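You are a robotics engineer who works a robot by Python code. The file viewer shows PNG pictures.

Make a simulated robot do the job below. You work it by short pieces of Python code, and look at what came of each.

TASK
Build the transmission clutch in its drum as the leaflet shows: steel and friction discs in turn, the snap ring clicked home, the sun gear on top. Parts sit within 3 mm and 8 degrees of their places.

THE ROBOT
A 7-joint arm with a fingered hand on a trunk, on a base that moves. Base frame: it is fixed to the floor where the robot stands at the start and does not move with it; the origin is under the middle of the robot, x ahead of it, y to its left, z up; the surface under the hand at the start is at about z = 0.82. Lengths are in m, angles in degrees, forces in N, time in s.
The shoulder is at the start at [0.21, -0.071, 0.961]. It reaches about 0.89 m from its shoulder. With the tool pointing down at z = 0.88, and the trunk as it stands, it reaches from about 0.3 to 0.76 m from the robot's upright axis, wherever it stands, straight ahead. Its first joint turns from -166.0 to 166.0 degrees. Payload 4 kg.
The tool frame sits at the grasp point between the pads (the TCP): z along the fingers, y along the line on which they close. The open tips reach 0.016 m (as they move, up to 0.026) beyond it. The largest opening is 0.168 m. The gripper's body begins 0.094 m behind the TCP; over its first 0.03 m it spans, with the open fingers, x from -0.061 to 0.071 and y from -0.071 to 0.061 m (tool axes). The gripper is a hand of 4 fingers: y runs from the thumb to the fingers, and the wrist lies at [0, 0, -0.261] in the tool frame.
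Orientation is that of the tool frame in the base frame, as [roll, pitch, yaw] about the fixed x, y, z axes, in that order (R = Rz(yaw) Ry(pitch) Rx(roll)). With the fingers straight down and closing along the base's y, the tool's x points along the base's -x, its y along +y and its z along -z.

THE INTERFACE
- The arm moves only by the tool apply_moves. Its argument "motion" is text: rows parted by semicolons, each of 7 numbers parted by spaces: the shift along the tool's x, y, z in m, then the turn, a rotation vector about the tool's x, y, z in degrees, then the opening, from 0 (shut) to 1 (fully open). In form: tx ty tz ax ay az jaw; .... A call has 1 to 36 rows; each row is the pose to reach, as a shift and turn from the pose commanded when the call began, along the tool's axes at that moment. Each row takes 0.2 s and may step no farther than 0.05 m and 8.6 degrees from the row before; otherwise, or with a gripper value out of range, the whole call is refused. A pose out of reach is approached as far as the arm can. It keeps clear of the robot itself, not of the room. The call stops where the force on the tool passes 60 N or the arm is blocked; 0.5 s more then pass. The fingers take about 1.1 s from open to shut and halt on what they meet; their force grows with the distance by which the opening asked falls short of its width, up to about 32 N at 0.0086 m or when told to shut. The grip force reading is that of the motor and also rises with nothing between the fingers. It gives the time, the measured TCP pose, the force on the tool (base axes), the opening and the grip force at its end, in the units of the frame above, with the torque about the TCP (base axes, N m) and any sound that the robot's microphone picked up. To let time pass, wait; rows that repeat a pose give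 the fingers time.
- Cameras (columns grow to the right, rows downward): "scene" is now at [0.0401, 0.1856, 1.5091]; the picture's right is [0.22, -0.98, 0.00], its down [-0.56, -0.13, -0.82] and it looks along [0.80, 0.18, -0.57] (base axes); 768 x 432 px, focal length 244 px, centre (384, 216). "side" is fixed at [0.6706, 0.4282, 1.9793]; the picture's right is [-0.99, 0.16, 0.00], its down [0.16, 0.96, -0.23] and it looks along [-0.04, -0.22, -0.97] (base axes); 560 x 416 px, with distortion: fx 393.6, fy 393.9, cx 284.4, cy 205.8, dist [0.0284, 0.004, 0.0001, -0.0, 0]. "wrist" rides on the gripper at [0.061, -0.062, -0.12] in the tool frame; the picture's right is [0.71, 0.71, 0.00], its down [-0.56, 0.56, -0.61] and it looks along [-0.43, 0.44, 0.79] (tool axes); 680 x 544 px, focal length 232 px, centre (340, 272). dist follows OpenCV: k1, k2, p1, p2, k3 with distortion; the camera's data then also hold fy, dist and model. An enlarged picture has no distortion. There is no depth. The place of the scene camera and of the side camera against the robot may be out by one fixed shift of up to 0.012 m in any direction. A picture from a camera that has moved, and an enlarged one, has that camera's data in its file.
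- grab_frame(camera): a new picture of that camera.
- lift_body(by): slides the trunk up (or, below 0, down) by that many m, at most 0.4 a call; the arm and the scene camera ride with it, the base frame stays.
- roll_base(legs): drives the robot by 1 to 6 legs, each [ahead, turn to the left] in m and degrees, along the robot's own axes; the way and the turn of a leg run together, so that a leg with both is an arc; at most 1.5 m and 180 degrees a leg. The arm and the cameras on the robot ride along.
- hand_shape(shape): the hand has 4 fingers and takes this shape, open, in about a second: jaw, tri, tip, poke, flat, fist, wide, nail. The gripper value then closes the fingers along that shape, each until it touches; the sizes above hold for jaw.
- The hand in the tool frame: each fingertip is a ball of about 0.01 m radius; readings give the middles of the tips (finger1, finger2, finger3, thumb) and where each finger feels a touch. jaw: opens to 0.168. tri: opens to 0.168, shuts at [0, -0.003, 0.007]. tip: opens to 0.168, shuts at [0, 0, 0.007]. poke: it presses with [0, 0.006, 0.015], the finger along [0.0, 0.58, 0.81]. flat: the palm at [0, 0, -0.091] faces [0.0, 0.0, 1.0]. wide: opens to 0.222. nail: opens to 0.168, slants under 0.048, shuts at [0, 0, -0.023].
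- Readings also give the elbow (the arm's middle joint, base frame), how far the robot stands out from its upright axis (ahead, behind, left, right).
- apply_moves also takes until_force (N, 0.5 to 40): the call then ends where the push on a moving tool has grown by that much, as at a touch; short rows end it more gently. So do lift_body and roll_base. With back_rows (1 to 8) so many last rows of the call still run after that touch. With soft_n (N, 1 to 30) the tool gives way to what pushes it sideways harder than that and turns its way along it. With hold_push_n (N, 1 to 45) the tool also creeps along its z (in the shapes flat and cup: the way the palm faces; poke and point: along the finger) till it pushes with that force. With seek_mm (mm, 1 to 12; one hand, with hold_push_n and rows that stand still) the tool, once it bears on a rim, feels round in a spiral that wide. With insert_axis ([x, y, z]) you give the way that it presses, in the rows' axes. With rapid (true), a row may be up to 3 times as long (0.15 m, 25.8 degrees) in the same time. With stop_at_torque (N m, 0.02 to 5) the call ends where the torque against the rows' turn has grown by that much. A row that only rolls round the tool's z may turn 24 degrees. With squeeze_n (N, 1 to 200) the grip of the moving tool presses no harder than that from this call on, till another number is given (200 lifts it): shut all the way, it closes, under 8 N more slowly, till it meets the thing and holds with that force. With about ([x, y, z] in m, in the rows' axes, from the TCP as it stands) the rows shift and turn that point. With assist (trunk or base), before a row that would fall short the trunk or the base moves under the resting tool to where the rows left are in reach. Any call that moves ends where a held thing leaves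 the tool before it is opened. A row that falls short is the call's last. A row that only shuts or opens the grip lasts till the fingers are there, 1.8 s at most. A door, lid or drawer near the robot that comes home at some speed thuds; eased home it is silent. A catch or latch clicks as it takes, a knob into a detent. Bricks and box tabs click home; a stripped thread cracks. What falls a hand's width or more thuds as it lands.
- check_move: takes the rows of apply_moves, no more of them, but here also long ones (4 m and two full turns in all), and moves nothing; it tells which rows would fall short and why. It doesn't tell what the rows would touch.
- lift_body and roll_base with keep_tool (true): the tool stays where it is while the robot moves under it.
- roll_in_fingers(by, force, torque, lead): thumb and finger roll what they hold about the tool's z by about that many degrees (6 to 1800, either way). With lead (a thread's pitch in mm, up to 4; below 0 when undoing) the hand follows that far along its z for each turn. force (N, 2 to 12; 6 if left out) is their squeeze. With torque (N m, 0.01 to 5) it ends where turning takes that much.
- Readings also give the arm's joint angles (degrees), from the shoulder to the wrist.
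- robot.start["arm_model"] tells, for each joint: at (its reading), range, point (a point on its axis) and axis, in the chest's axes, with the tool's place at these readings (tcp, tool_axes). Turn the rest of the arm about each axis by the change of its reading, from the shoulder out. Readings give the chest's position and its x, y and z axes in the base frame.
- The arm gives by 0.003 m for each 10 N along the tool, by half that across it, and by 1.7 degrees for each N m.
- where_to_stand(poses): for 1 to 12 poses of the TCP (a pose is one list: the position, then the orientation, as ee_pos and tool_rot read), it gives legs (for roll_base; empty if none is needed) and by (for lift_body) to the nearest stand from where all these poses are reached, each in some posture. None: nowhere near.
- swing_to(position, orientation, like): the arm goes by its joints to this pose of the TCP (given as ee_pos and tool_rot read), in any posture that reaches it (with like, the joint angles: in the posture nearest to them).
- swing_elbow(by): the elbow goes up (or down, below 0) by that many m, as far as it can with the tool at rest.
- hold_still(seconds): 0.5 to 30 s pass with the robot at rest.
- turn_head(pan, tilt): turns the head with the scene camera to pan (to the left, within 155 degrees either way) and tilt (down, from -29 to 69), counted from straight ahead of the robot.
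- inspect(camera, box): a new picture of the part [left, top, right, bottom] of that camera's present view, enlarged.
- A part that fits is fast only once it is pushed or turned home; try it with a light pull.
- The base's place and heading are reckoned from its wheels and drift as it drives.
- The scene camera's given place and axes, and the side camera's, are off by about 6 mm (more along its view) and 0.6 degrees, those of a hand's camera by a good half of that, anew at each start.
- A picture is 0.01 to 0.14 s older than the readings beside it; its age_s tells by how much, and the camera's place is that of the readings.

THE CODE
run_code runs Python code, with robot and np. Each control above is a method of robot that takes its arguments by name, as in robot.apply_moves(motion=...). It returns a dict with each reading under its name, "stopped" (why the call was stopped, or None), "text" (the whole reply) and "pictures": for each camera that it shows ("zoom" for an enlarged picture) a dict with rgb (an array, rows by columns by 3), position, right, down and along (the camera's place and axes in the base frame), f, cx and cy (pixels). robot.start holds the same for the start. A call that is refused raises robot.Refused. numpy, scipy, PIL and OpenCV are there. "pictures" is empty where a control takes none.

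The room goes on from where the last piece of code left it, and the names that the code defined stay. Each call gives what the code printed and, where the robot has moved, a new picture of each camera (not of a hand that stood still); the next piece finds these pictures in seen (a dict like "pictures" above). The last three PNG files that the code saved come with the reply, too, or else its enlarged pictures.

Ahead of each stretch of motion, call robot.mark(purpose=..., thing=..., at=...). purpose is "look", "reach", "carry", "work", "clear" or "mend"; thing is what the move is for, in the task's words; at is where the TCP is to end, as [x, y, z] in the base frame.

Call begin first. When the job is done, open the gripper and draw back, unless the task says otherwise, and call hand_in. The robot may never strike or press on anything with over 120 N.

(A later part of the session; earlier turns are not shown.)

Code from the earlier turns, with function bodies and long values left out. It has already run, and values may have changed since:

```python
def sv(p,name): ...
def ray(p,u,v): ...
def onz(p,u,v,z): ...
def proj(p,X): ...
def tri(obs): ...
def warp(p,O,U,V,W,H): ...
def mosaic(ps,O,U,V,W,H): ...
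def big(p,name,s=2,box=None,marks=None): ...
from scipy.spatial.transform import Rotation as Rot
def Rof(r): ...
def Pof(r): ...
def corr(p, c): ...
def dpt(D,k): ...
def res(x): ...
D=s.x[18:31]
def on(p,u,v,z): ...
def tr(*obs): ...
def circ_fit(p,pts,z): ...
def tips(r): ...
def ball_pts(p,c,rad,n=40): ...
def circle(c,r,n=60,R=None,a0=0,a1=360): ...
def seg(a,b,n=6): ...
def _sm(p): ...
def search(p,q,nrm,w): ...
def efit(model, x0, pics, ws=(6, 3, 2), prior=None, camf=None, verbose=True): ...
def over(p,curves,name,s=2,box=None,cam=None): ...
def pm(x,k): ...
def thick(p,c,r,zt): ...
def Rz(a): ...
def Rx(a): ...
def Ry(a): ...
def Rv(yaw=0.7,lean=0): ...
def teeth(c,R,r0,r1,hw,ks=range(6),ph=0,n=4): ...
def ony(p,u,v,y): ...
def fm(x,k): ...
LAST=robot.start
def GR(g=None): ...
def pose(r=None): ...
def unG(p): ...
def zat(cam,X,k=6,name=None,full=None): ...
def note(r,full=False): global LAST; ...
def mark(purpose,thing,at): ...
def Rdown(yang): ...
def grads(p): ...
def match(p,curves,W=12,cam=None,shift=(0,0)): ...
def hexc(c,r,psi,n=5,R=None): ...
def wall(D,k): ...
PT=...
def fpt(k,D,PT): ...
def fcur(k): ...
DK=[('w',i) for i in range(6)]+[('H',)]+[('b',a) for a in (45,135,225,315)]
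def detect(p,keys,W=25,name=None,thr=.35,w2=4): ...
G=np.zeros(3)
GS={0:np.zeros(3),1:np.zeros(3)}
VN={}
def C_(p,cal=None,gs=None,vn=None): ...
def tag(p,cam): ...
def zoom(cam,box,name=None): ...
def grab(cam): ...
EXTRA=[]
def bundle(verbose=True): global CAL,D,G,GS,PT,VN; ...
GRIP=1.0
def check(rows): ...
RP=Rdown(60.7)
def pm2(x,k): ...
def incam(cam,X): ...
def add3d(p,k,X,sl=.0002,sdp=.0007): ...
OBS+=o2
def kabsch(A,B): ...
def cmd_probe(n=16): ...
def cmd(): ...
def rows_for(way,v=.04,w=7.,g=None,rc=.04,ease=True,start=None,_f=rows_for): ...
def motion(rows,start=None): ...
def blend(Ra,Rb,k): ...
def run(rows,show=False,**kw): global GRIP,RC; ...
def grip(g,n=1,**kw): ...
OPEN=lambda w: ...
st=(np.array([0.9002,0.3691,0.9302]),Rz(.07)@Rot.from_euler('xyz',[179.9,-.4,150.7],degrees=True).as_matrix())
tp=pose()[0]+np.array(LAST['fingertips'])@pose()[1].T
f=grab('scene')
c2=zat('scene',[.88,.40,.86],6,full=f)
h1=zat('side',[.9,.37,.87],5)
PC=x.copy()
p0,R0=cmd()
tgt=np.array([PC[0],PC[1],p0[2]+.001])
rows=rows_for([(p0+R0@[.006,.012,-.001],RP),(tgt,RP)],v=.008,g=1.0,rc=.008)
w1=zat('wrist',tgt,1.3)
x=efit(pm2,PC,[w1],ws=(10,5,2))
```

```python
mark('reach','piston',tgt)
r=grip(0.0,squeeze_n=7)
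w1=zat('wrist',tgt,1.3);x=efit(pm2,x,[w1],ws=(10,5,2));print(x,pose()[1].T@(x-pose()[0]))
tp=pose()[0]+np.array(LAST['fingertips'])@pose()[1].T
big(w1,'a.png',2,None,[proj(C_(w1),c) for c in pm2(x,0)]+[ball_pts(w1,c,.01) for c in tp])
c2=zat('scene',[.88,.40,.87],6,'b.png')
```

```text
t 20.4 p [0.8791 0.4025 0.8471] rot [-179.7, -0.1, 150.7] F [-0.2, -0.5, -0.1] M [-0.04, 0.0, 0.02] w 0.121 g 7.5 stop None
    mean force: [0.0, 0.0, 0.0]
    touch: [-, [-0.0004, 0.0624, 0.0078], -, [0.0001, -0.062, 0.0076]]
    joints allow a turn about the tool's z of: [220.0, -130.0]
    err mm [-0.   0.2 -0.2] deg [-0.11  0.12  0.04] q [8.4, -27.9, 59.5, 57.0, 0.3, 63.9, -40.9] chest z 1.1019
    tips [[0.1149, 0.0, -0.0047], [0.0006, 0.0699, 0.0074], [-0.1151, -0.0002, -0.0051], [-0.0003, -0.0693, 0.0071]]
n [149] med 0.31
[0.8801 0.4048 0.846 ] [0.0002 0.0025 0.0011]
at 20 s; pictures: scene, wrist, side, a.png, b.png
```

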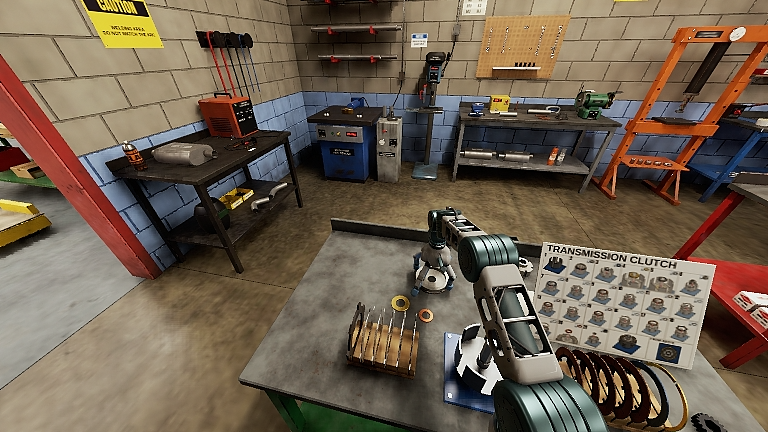

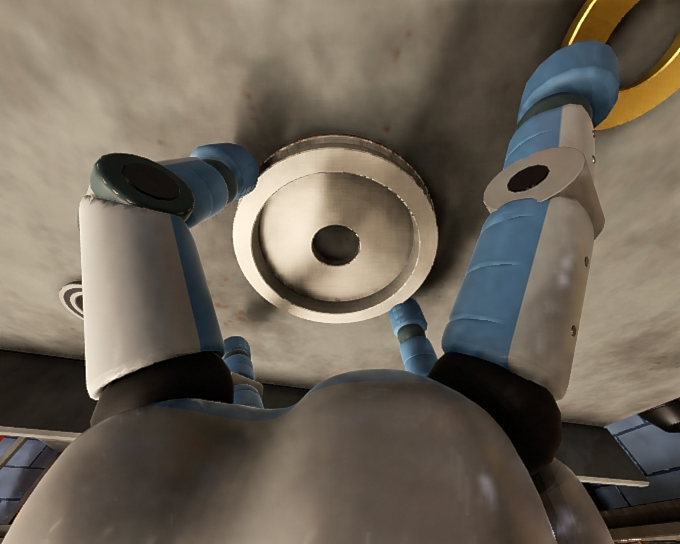

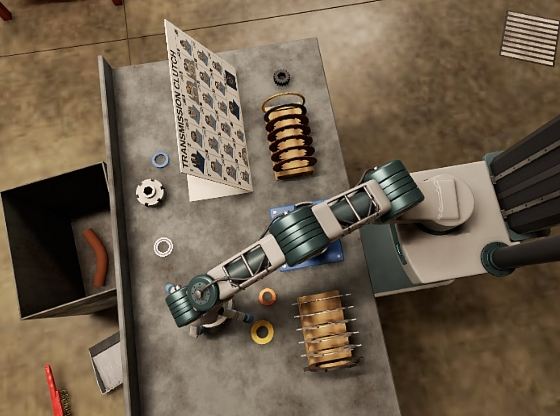

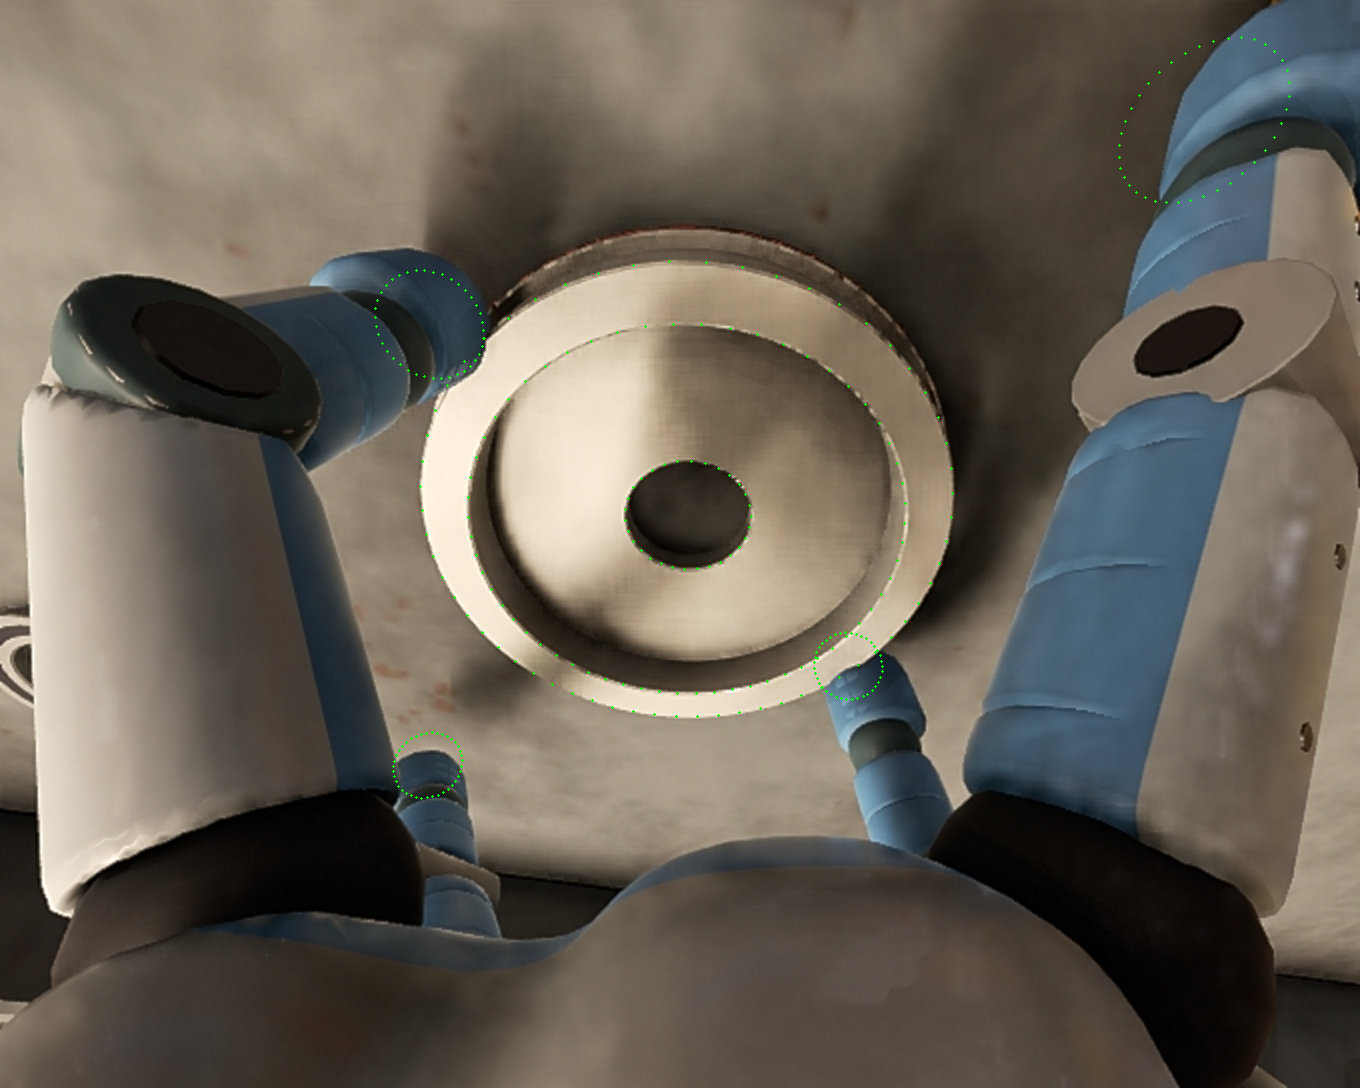

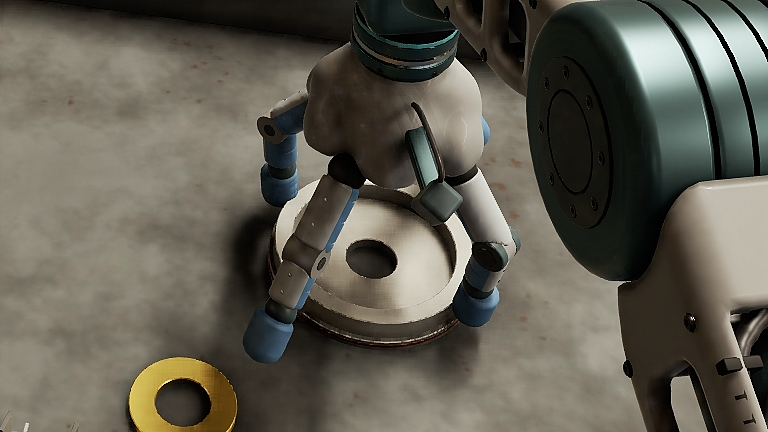

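```python
def addtool(p,X,want,sig):
    v=incam(C_(p),X);rr=p['r'];P,R=Pof(rr),Rof(rr)
    def e(cal,d,pt,gs,vn):
        q=corr({k:p[k] for k in ('position','right','down','along')},cal['wrist'])
        Xr=q['position']+np.array([q['right'],q['down'],q['along']]).T@v
        return (R.T@(Xr-P)-want)/np.array(sig)
    EXTRA.append(e)
addtool(w1,x,[0,.0003,0],[.002,.0004,1])
bundle()
mark('carry','piston',[D[0],D[1],.895])
p0,R0=cmd()
r=run(rows_for([(p0+[0,0,.04],RP)],v=.012,g=0.0),show=True,squeeze_n=20)
def pm3(x,k):
    R=Rx(x[3]*100)@Ry(x[4]*100);c=x[:3]
    return [circle(c,.0631,60,R),circle(c,.0524,60,R),circle(c-.014*R[:,2],.0166,30,R)]
w1=zat('wrist',pose()[0],1.3);x=efit(pm3,np.r_[pose()[0]-[0,0,.001],0,0],[w1],ws=(10,5,2));print(x,pose()[1].T@(x[:3]-pose()[0]))
over(w1,pm3(x,0),'a.png',2)
```

```text
rms 0.72
[[-0.0014 -0.0015  0.001   0.0041 -0.0012 -0.0001]
 [ 0.0036 -0.0015 -0.0015  0.0125 -0.003   0.0042]
 [ 0.0014  0.0016  0.0014 -0.0054  0.0022 -0.0039]]
sd wrist [0.0009 0.0015 0.0018 0.0012 0.0017 0.002 ]
D [0.5796 0.2513 0.014  0.0729 0.0673 0.1724 0.1867 0.8733 0.9402 0.9776 0.0116 0.1135 0.8366] sd zt 0.002196839992381569
{'or': array([0.7197, 0.4102, 0.8284]), 'ye': array([0.7476, 0.5025, 0.8286]), 'brg': array([0.9985, 0.2206, 0.8284]), 'pis': array([0.9009, 0.3715, 0.8455]), 'blue': array([ 0.9827, -0.0489,  0.8324]), 'TL': array([0.8692, 0.0968, 1.0881]), 'BR': array([ 0.7103, -0.3192,  0.83  ]), 'sun': array([ 0.5695, -0.2652,  0.843 ])}
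{0: array([0., 0., 0.]), 1: array([-0.0024, -0.0005,  0.0612])}
t 21.8 p [0.8786 0.403  0.8882] rot [-180.0, 0.2, 150.1] F [0.1, 0.0, -3.9] M [-0.01, 0.01, -0.02] w 0.1182 g 20.1 stop None
    touch: [-, [0.0002, 0.0646, 0.0067], -, [0.0001, -0.0609, 0.007]]
    joints allow a turn about the tool's z of: [220.0, -130.0]
    err mm [-0.6  0.6  1.1] deg [-0.1  -0.17 -0.54] q [8.3, -27.8, 54.8, 57.3, 0.5, 67.8, -40.6] chest z 1.1019
    tips [[0.1055, -0.0003, 0.0021], [0.0006, 0.0699, 0.0074], [-0.1047, 0.0004, 0.0018], [-0.0004, -0.0667, 0.0073]]
n [146] med 0.25
[0.8774 0.4024 0.8867 0.0055 0.0027] [ 0.0007 -0.0012  0.0015]
at 22 s; pictures: scene, wrist, side, a.png
```

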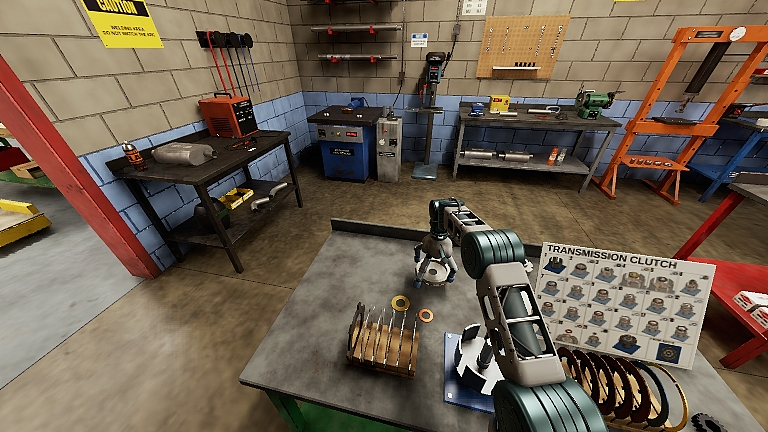

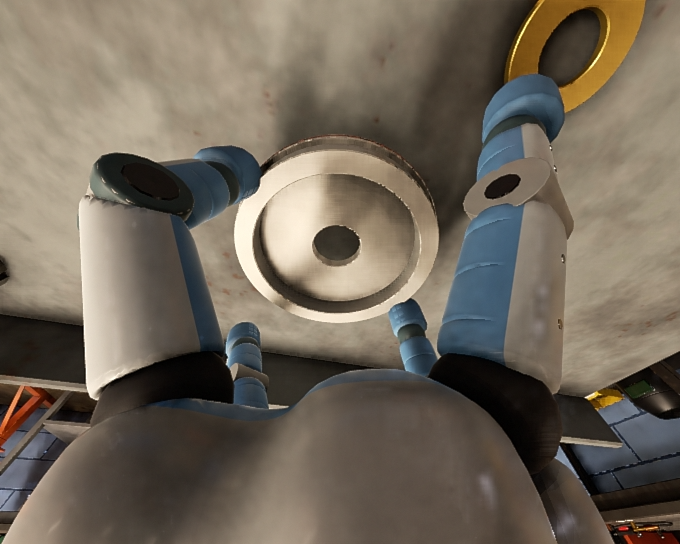

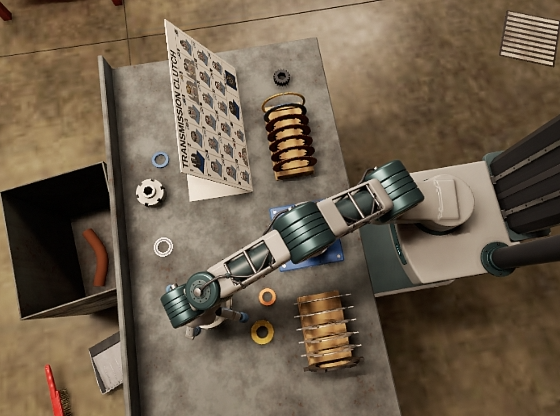

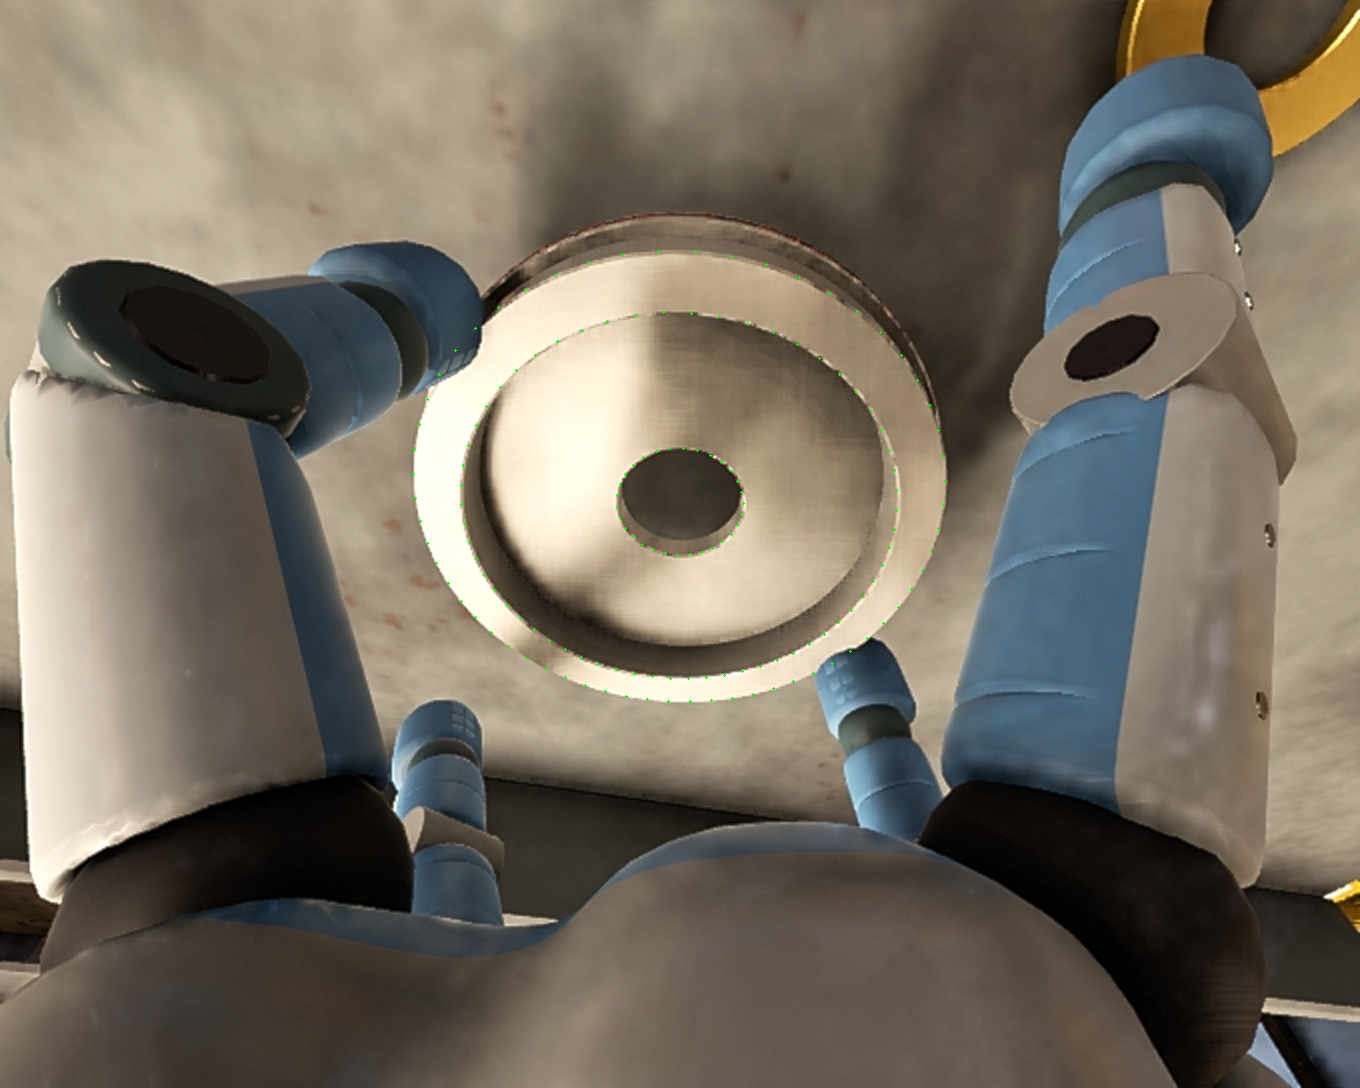

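```python
def camtool(p):
    R=Rof(p['r']);M=np.array([p['right'],p['down'],p['along']]).T
    return R.T@(np.array(p['position'])-Pof(p['r'])),R.T@M
for p in [o[0] for o in OBS if o[0]['cam']=='wrist' and 'r' in o[0]][-8:]+[w1,grab('wrist')]:
    a,b=camtool(p);print(p['view'],a,Rot.from_matrix(b).as_euler('xyz',degrees=True))
print(incam(C_(w1),x[:3]))
RP=Rdown(60+np.degrees(D[2]))
rows=rows_for([([.86,.395,1.02],RP),([D[0],D[1],1.03],RP),([D[0],D[1],1.012],RP)],v=.035,rc=.06);print(len(rows));check(rows)
r=run(rows,show=True)
```

```text
('wrist', 9.9) [ 0.0612 -0.0616 -0.1203] [-37.9187   0.1575  45.148 ]
('wrist', 9.9) [ 0.0612 -0.0616 -0.1203] [-37.9187   0.1575  45.148 ]
('wrist', 9.9) [ 0.0612 -0.0616 -0.1203] [-37.9187   0.1575  45.148 ]
('wrist', 9.9) [ 0.0612 -0.0616 -0.1203] [-37.9187   0.1575  45.148 ]
('wrist', 9.9) [ 0.0612 -0.0616 -0.1203] [-37.9187   0.1575  45.148 ]
('wrist', 9.9) [ 0.0612 -0.0616 -0.1203] [-37.9187   0.1575  45.148 ]
('wrist', 9.9) [ 0.0612 -0.0616 -0.1203] [-37.9187   0.1575  45.148 ]
('wrist', 13.0) [ 0.0616 -0.0609 -0.1208] [-37.9219   0.1172  44.9491]
('wrist', 21.8) [ 0.0632 -0.0621 -0.1205] [-37.8599  -0.081   45.0441]
('wrist', 21.8) [ 0.0632 -0.0621 -0.1205] [-37.8599  -0.081   45.0441]
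[-0.0026 -0.0084  0.1485]
15
every row is in reach
fingertips at the last pose, as now bent (base frame): [[0.491, 0.303, 1.009], [0.617, 0.313, 1.004], [0.674, 0.2, 1.009], [0.55, 0.193, 1.004]]
t 25.2 p [0.5822 0.252  1.01  ] rot [-179.9, 0.2, 150.6] F [-0.3, 0.2, -2.9] M [-0.01, 0.02, -0.03] w 0.1181 g 20.0 stop None
    touch: [-, [-0.0005, 0.0638, 0.0065], -, [-0.0001, -0.0608, 0.0066]]
    joints allow a turn about the tool's z of: [240.0, -140.0]
    err mm [ 2.6  0.8 -2. ] deg [-0.19 -0.13 -0.14] q [39.8, -65.0, -13.4, 129.8, 0.5, 63.5, -35.4] chest z 1.103
    tips [[0.1055, -0.0003, 0.0021], [0.0006, 0.0699, 0.0074], [-0.1047, 0.0004, 0.0018], [-0.0004, -0.0667, 0.0073]]
at 25 s; pictures: scene, wrist, side
```

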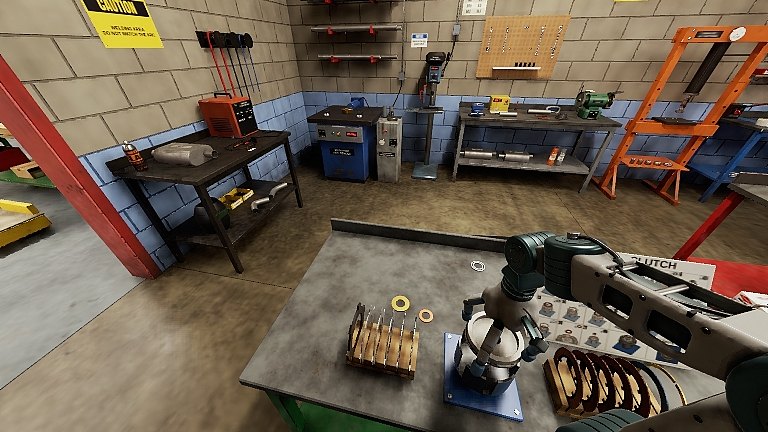

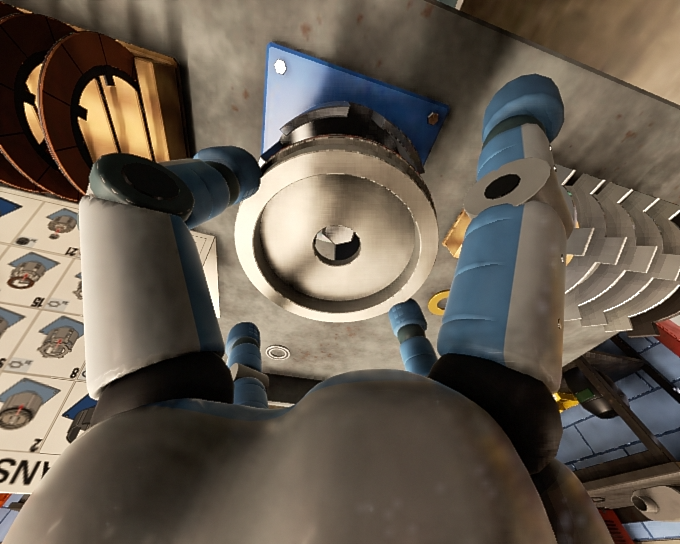

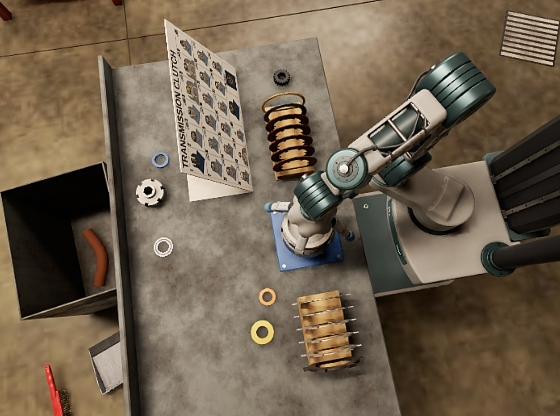

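```python
CT=[np.array([.0613,-.0615,-.1203]),Rot.from_euler('xyz',[-37.9,0.05,45.05],degrees=True).as_matrix()]
f=grab('wrist');print(camtool(f)[0],Rot.from_matrix(camtool(f)[1]).as_euler('xyz',degrees=True))
w1=zat('wrist',pose()[0],1.3,full=f)
wb=[zat('wrist',fpt(k,D,PT),6,full=f) for k in (('b',225),('b',135),('H',),'brg')]
o=detect(wb[0],[('b',225)],25)+detect(wb[1],[('b',135)],25)+detect(wb[3],['brg'],25)
over(wb[2],fcur(('H',)),'a.png',2)
x=efit(pm3,np.r_[pose()[0]-[0,0,.001],0,0],[w1],ws=(10,5,2));print(x,incam(C_(w1),x[:3]))
c1=zat('scene',[D[0],D[1],.95],4.5);oc=detect(c1,[('w',2),('w',3),('b',135),('b',225),('b',45)],10)
xc=efit(pm3,x,[c1],ws=(5,3,2));print(xc)
over(c1,pm3(xc,0)+sum([fcur(k) for k in DK],[]),'b.png',2)
s1=zat('side',[D[0],D[1],.95],6);over(s1,pm3(x,0)+sum([fcur(k) for k in DK],[]),'c.png',2)
```

```text
[ 0.0612 -0.0627 -0.1184] [-37.9847   0.0042  45.0104]
wrist shift [-1.2 -3.1] [('b', 225)]
wrist shift [ -2.6 -10.5] []
wrist shift [ 2.8 -2.7] ['brg']
n [147] med 0.27
[0.5828 0.2501 1.0065 0.0085 0.0098] [-0.0027 -0.0083  0.1486]
scene shift [0.5 0.2] [('w', 2), ('w', 3), ('b', 45)]
n [98] med 0.34
[0.5839 0.2497 1.0068 0.0059 0.0077]
at 25 s; pictures: a.png, b.png, c.png
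```

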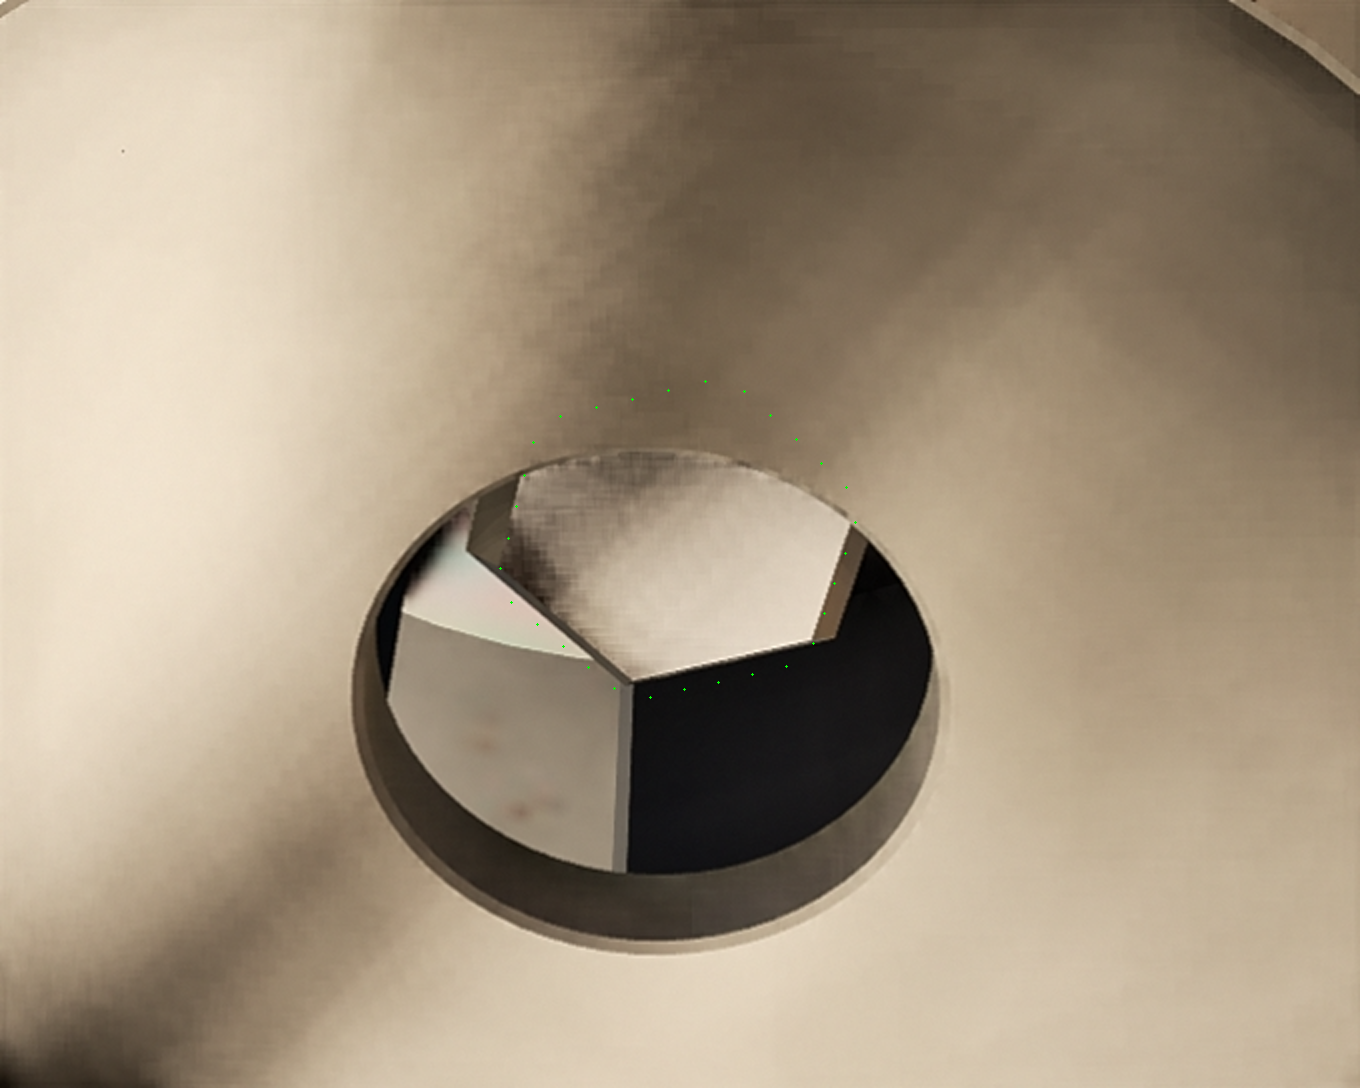

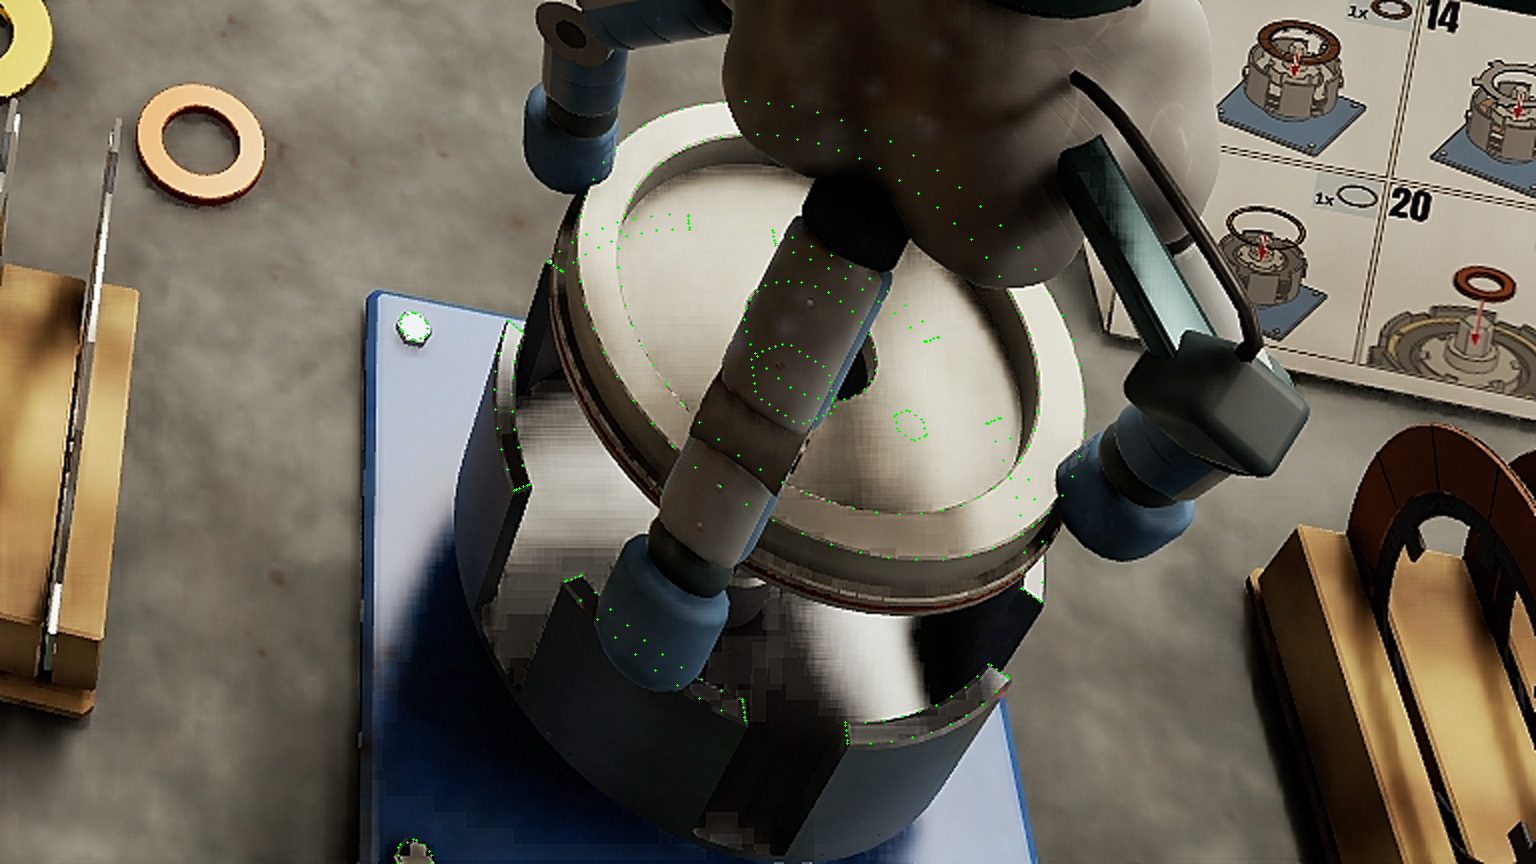

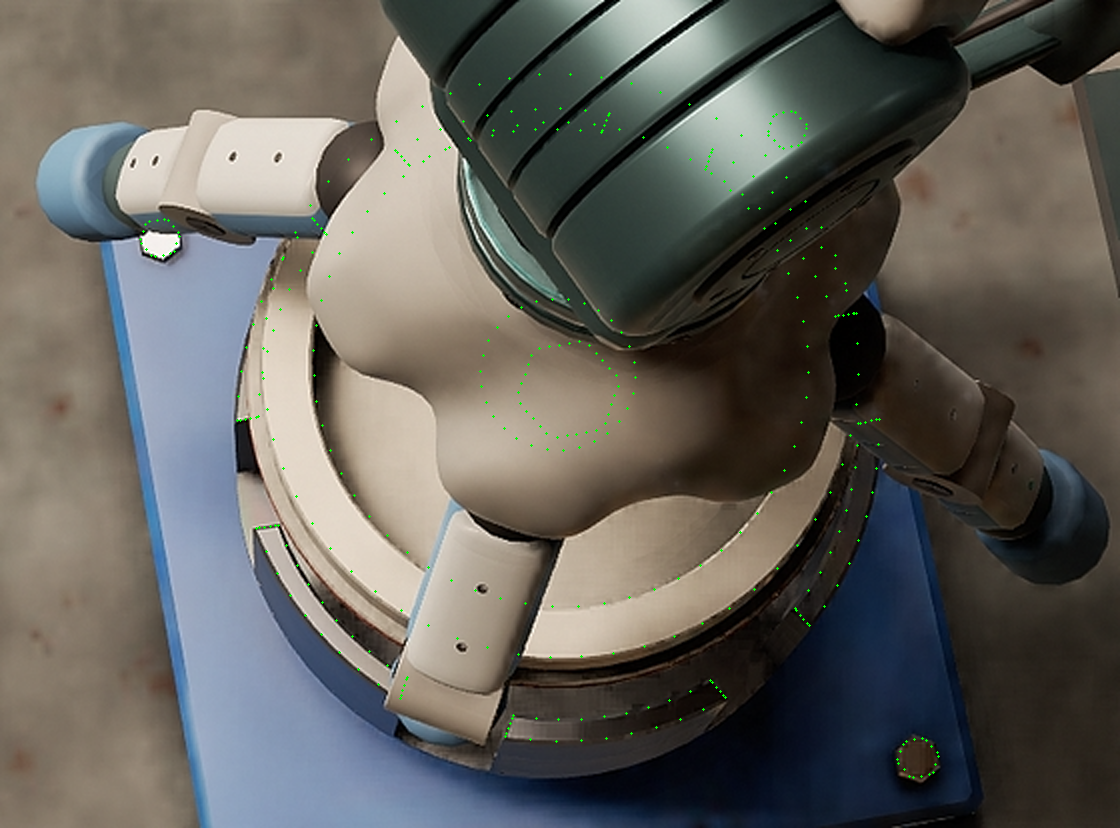

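```python
OBS+=o+oc+[(wb[2],('h',0),631/2,680/2),(wb[2],('h',1),812/2,640/2),(wb[2],('h',5),506/2,568/2)]
PT['p1']=x[:3].copy();add3d(w1,'p1',x[:3])
OBS.append((c1,'p1',*proj(C_(c1),xc[:3])))
def arcs(x,k):
    R=Rx(.7)@Ry(.8);c=np.r_[x[:2],1.0066]
    return [circle(c,r,14,R,a,b) for r in (.0631,.0524) for a,b in ((-15,40),(85,165))]
xs=efit(arcs,x[:2],[s1],ws=(4,2));print(xs);OBS.append((s1,'p1',*proj(C_(s1),np.r_[xs,1.0066])))
bundle()
print('piston - drum',(PT['p1'][:2]-D[:2])*1000,'height over shaft',PT['p1'][2]-.021-D[9])
print({k:(v*1000).round(1) for k,v in VN.items()})
def camtcp(p):
    # tool pose from a wrist picture's own camera data
    M=np.array([p['right'],p['down'],p['along']]).T;R=Rot.from_matrix(M@CT[1].T).as_matrix();P=np.array(p['position'])-R@CT[0]
    A,t=GR(GS[p['stand']]);return A@P+t,A@R
print(camtcp(w1)[0],pose()[0])
```

```text
n [49] med 0.3
[0.5837 0.2501]
rms 0.74
[[-0.0017 -0.0016  0.0014  0.0039 -0.001   0.0009]
 [ 0.0031 -0.0015 -0.0012  0.012  -0.0024  0.0046]
 [ 0.0013  0.0019  0.0016 -0.0045  0.0025 -0.0017]]
sd wrist [0.0007 0.0015 0.0018 0.001  0.0014 0.0015]
D [0.5797 0.2513 0.0131 0.0729 0.0673 0.1724 0.1867 0.8726 0.9396 0.977  0.0114 0.1136 0.8359] sd zt 0.002185899176218095
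{'or': array([0.7201, 0.4101, 0.8275]), 'ye': array([0.7481, 0.5025, 0.8278]), 'brg': array([0.9988, 0.2201, 0.8274]), 'pis': array([0.9013, 0.3711, 0.8448]), 'blue': array([ 0.9828, -0.0495,  0.8315]), 'TL': array([0.8692, 0.0965, 1.0875]), 'BR': array([ 0.7099, -0.3196,  0.8293]), 'sun': array([ 0.5692, -0.2654,  0.8424]), 'p1': array([0.5839, 0.2501, 1.0068])}
{0: array([0., 0., 0.]), 1: array([-0.0021, -0.0001,  0.0131])}
piston - drum [ 4.1875 -1.14  ] height over shaft 0.008809056137784044
{('scene', 0): array([ 0.2, -0. ,  0. ,  0.2,  0.3,  0.3]), ('scene', 9.9): array([-0.1,  0. , -0.1, -0. , -0.1, -0.4]), ('scene', 13.0): array([-0. , -0. , -0. ,  0. , -0.1, -0. ]), ('scene', 25.2): array([-0.1, -0. ,  0. ,  0.1, -0.1,  0.2]), ('wrist', 0): array([ 0.2, -0.1,  0.2,  0. , -0.9, -0.9]), ('wrist', 9.9): array([ 0.3, -0.3,  0. , -0.3,  1.7, -0.8]), ('wrist', 13.0): array([-0.2, -0.1,  0.3, -0. , -0.4, -0.1]), ('wrist', 25.2): array([-0.1,  0.6, -0.4, -0.3, -0. ,  1.6])}
[0.5823 0.2508 1.0082] [0.5827 0.2519 1.01  ]
at 25 s; pictures: none, as the robot has not moved
```

```python
p0,R0=cmd();d=np.array([-.0039,.0009,0])
r=run(rows_for([(p0+d+[0,0,-.004],RP),(p0+d+[0,0,-.041],RP)],v=.008,rc=.003),until_force=6)
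def pist_off():
    global w1,c1,s1,x
    f=grab('wrist');w1=zat('wrist',pose()[0],1.3,full=f)
    x=efit(pm3,np.r_[camtcp(f)[0]-[0,0,.001],0,0],[w1],ws=(10,5,2))
    wh=zat('wrist',fpt(('H',),D,PT),4,full=f);wb=zat('wrist',fpt(('b',225),D,PT),6,full=f)
    c1=zat('scene',[D[0],D[1],.93],4.5);s1=zat('side',[D[0],D[1],.95],6)
    return wh,wb
wh,wb=pist_off();print(x,incam(C_(w1),x[:3]))
o=detect(wh,[('H',)],30,'a.png')+detect(wb,[('b',225)],25)
oc=detect(c1,[('w',1),('w',2),('w',3),('b',45)],6);xc=efit(pm3,x,[c1],ws=(5,3,2));print(xc)
over(c1,pm3(xc,0)+sum([fcur(k) for k in DK],[]),'b.png',2);over(s1,pm3(x,0)+sum([fcur(k) for k in DK],[]),'c.png',2)
```

```text
t 27.4 p [0.5771 0.2526 0.9696] rot [179.8, -0.3, 150.6] F [0.1, -0.6, -3.9] M [-0.03, 0.0, -0.01] w 0.1181 g 20.5 stop None
    touch: [-, [0.0006, 0.0643, 0.007], -, [-0.0004, -0.061, 0.0072]]
    joints allow a turn about the tool's z of: [220.0, -140.0]
    err mm [-1.7 -0.2  0.6] deg [ 0.32  0.16 -0.19] q [39.9, -64.9, -10.4, 135.7, -0.5, 54.5, -34.7] chest z 1.103
n [141] med 0.26
[0.5782 0.2508 0.9685 0.0151 0.0124] [-0.0026 -0.0084  0.1486]
wrist shift [0.2 4. ] [('H',)]
wrist shift [-5.  -3.6] [('b', 225)]
scene shift [0.3 0.1] [('w', 1), ('w', 3), ('b', 45)]
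n [93] med 0.37
[0.5782 0.2508 0.9669 0.0158 0.0155]
at 27 s; pictures: scene, wrist, side, a.png, b.png, c.png
```

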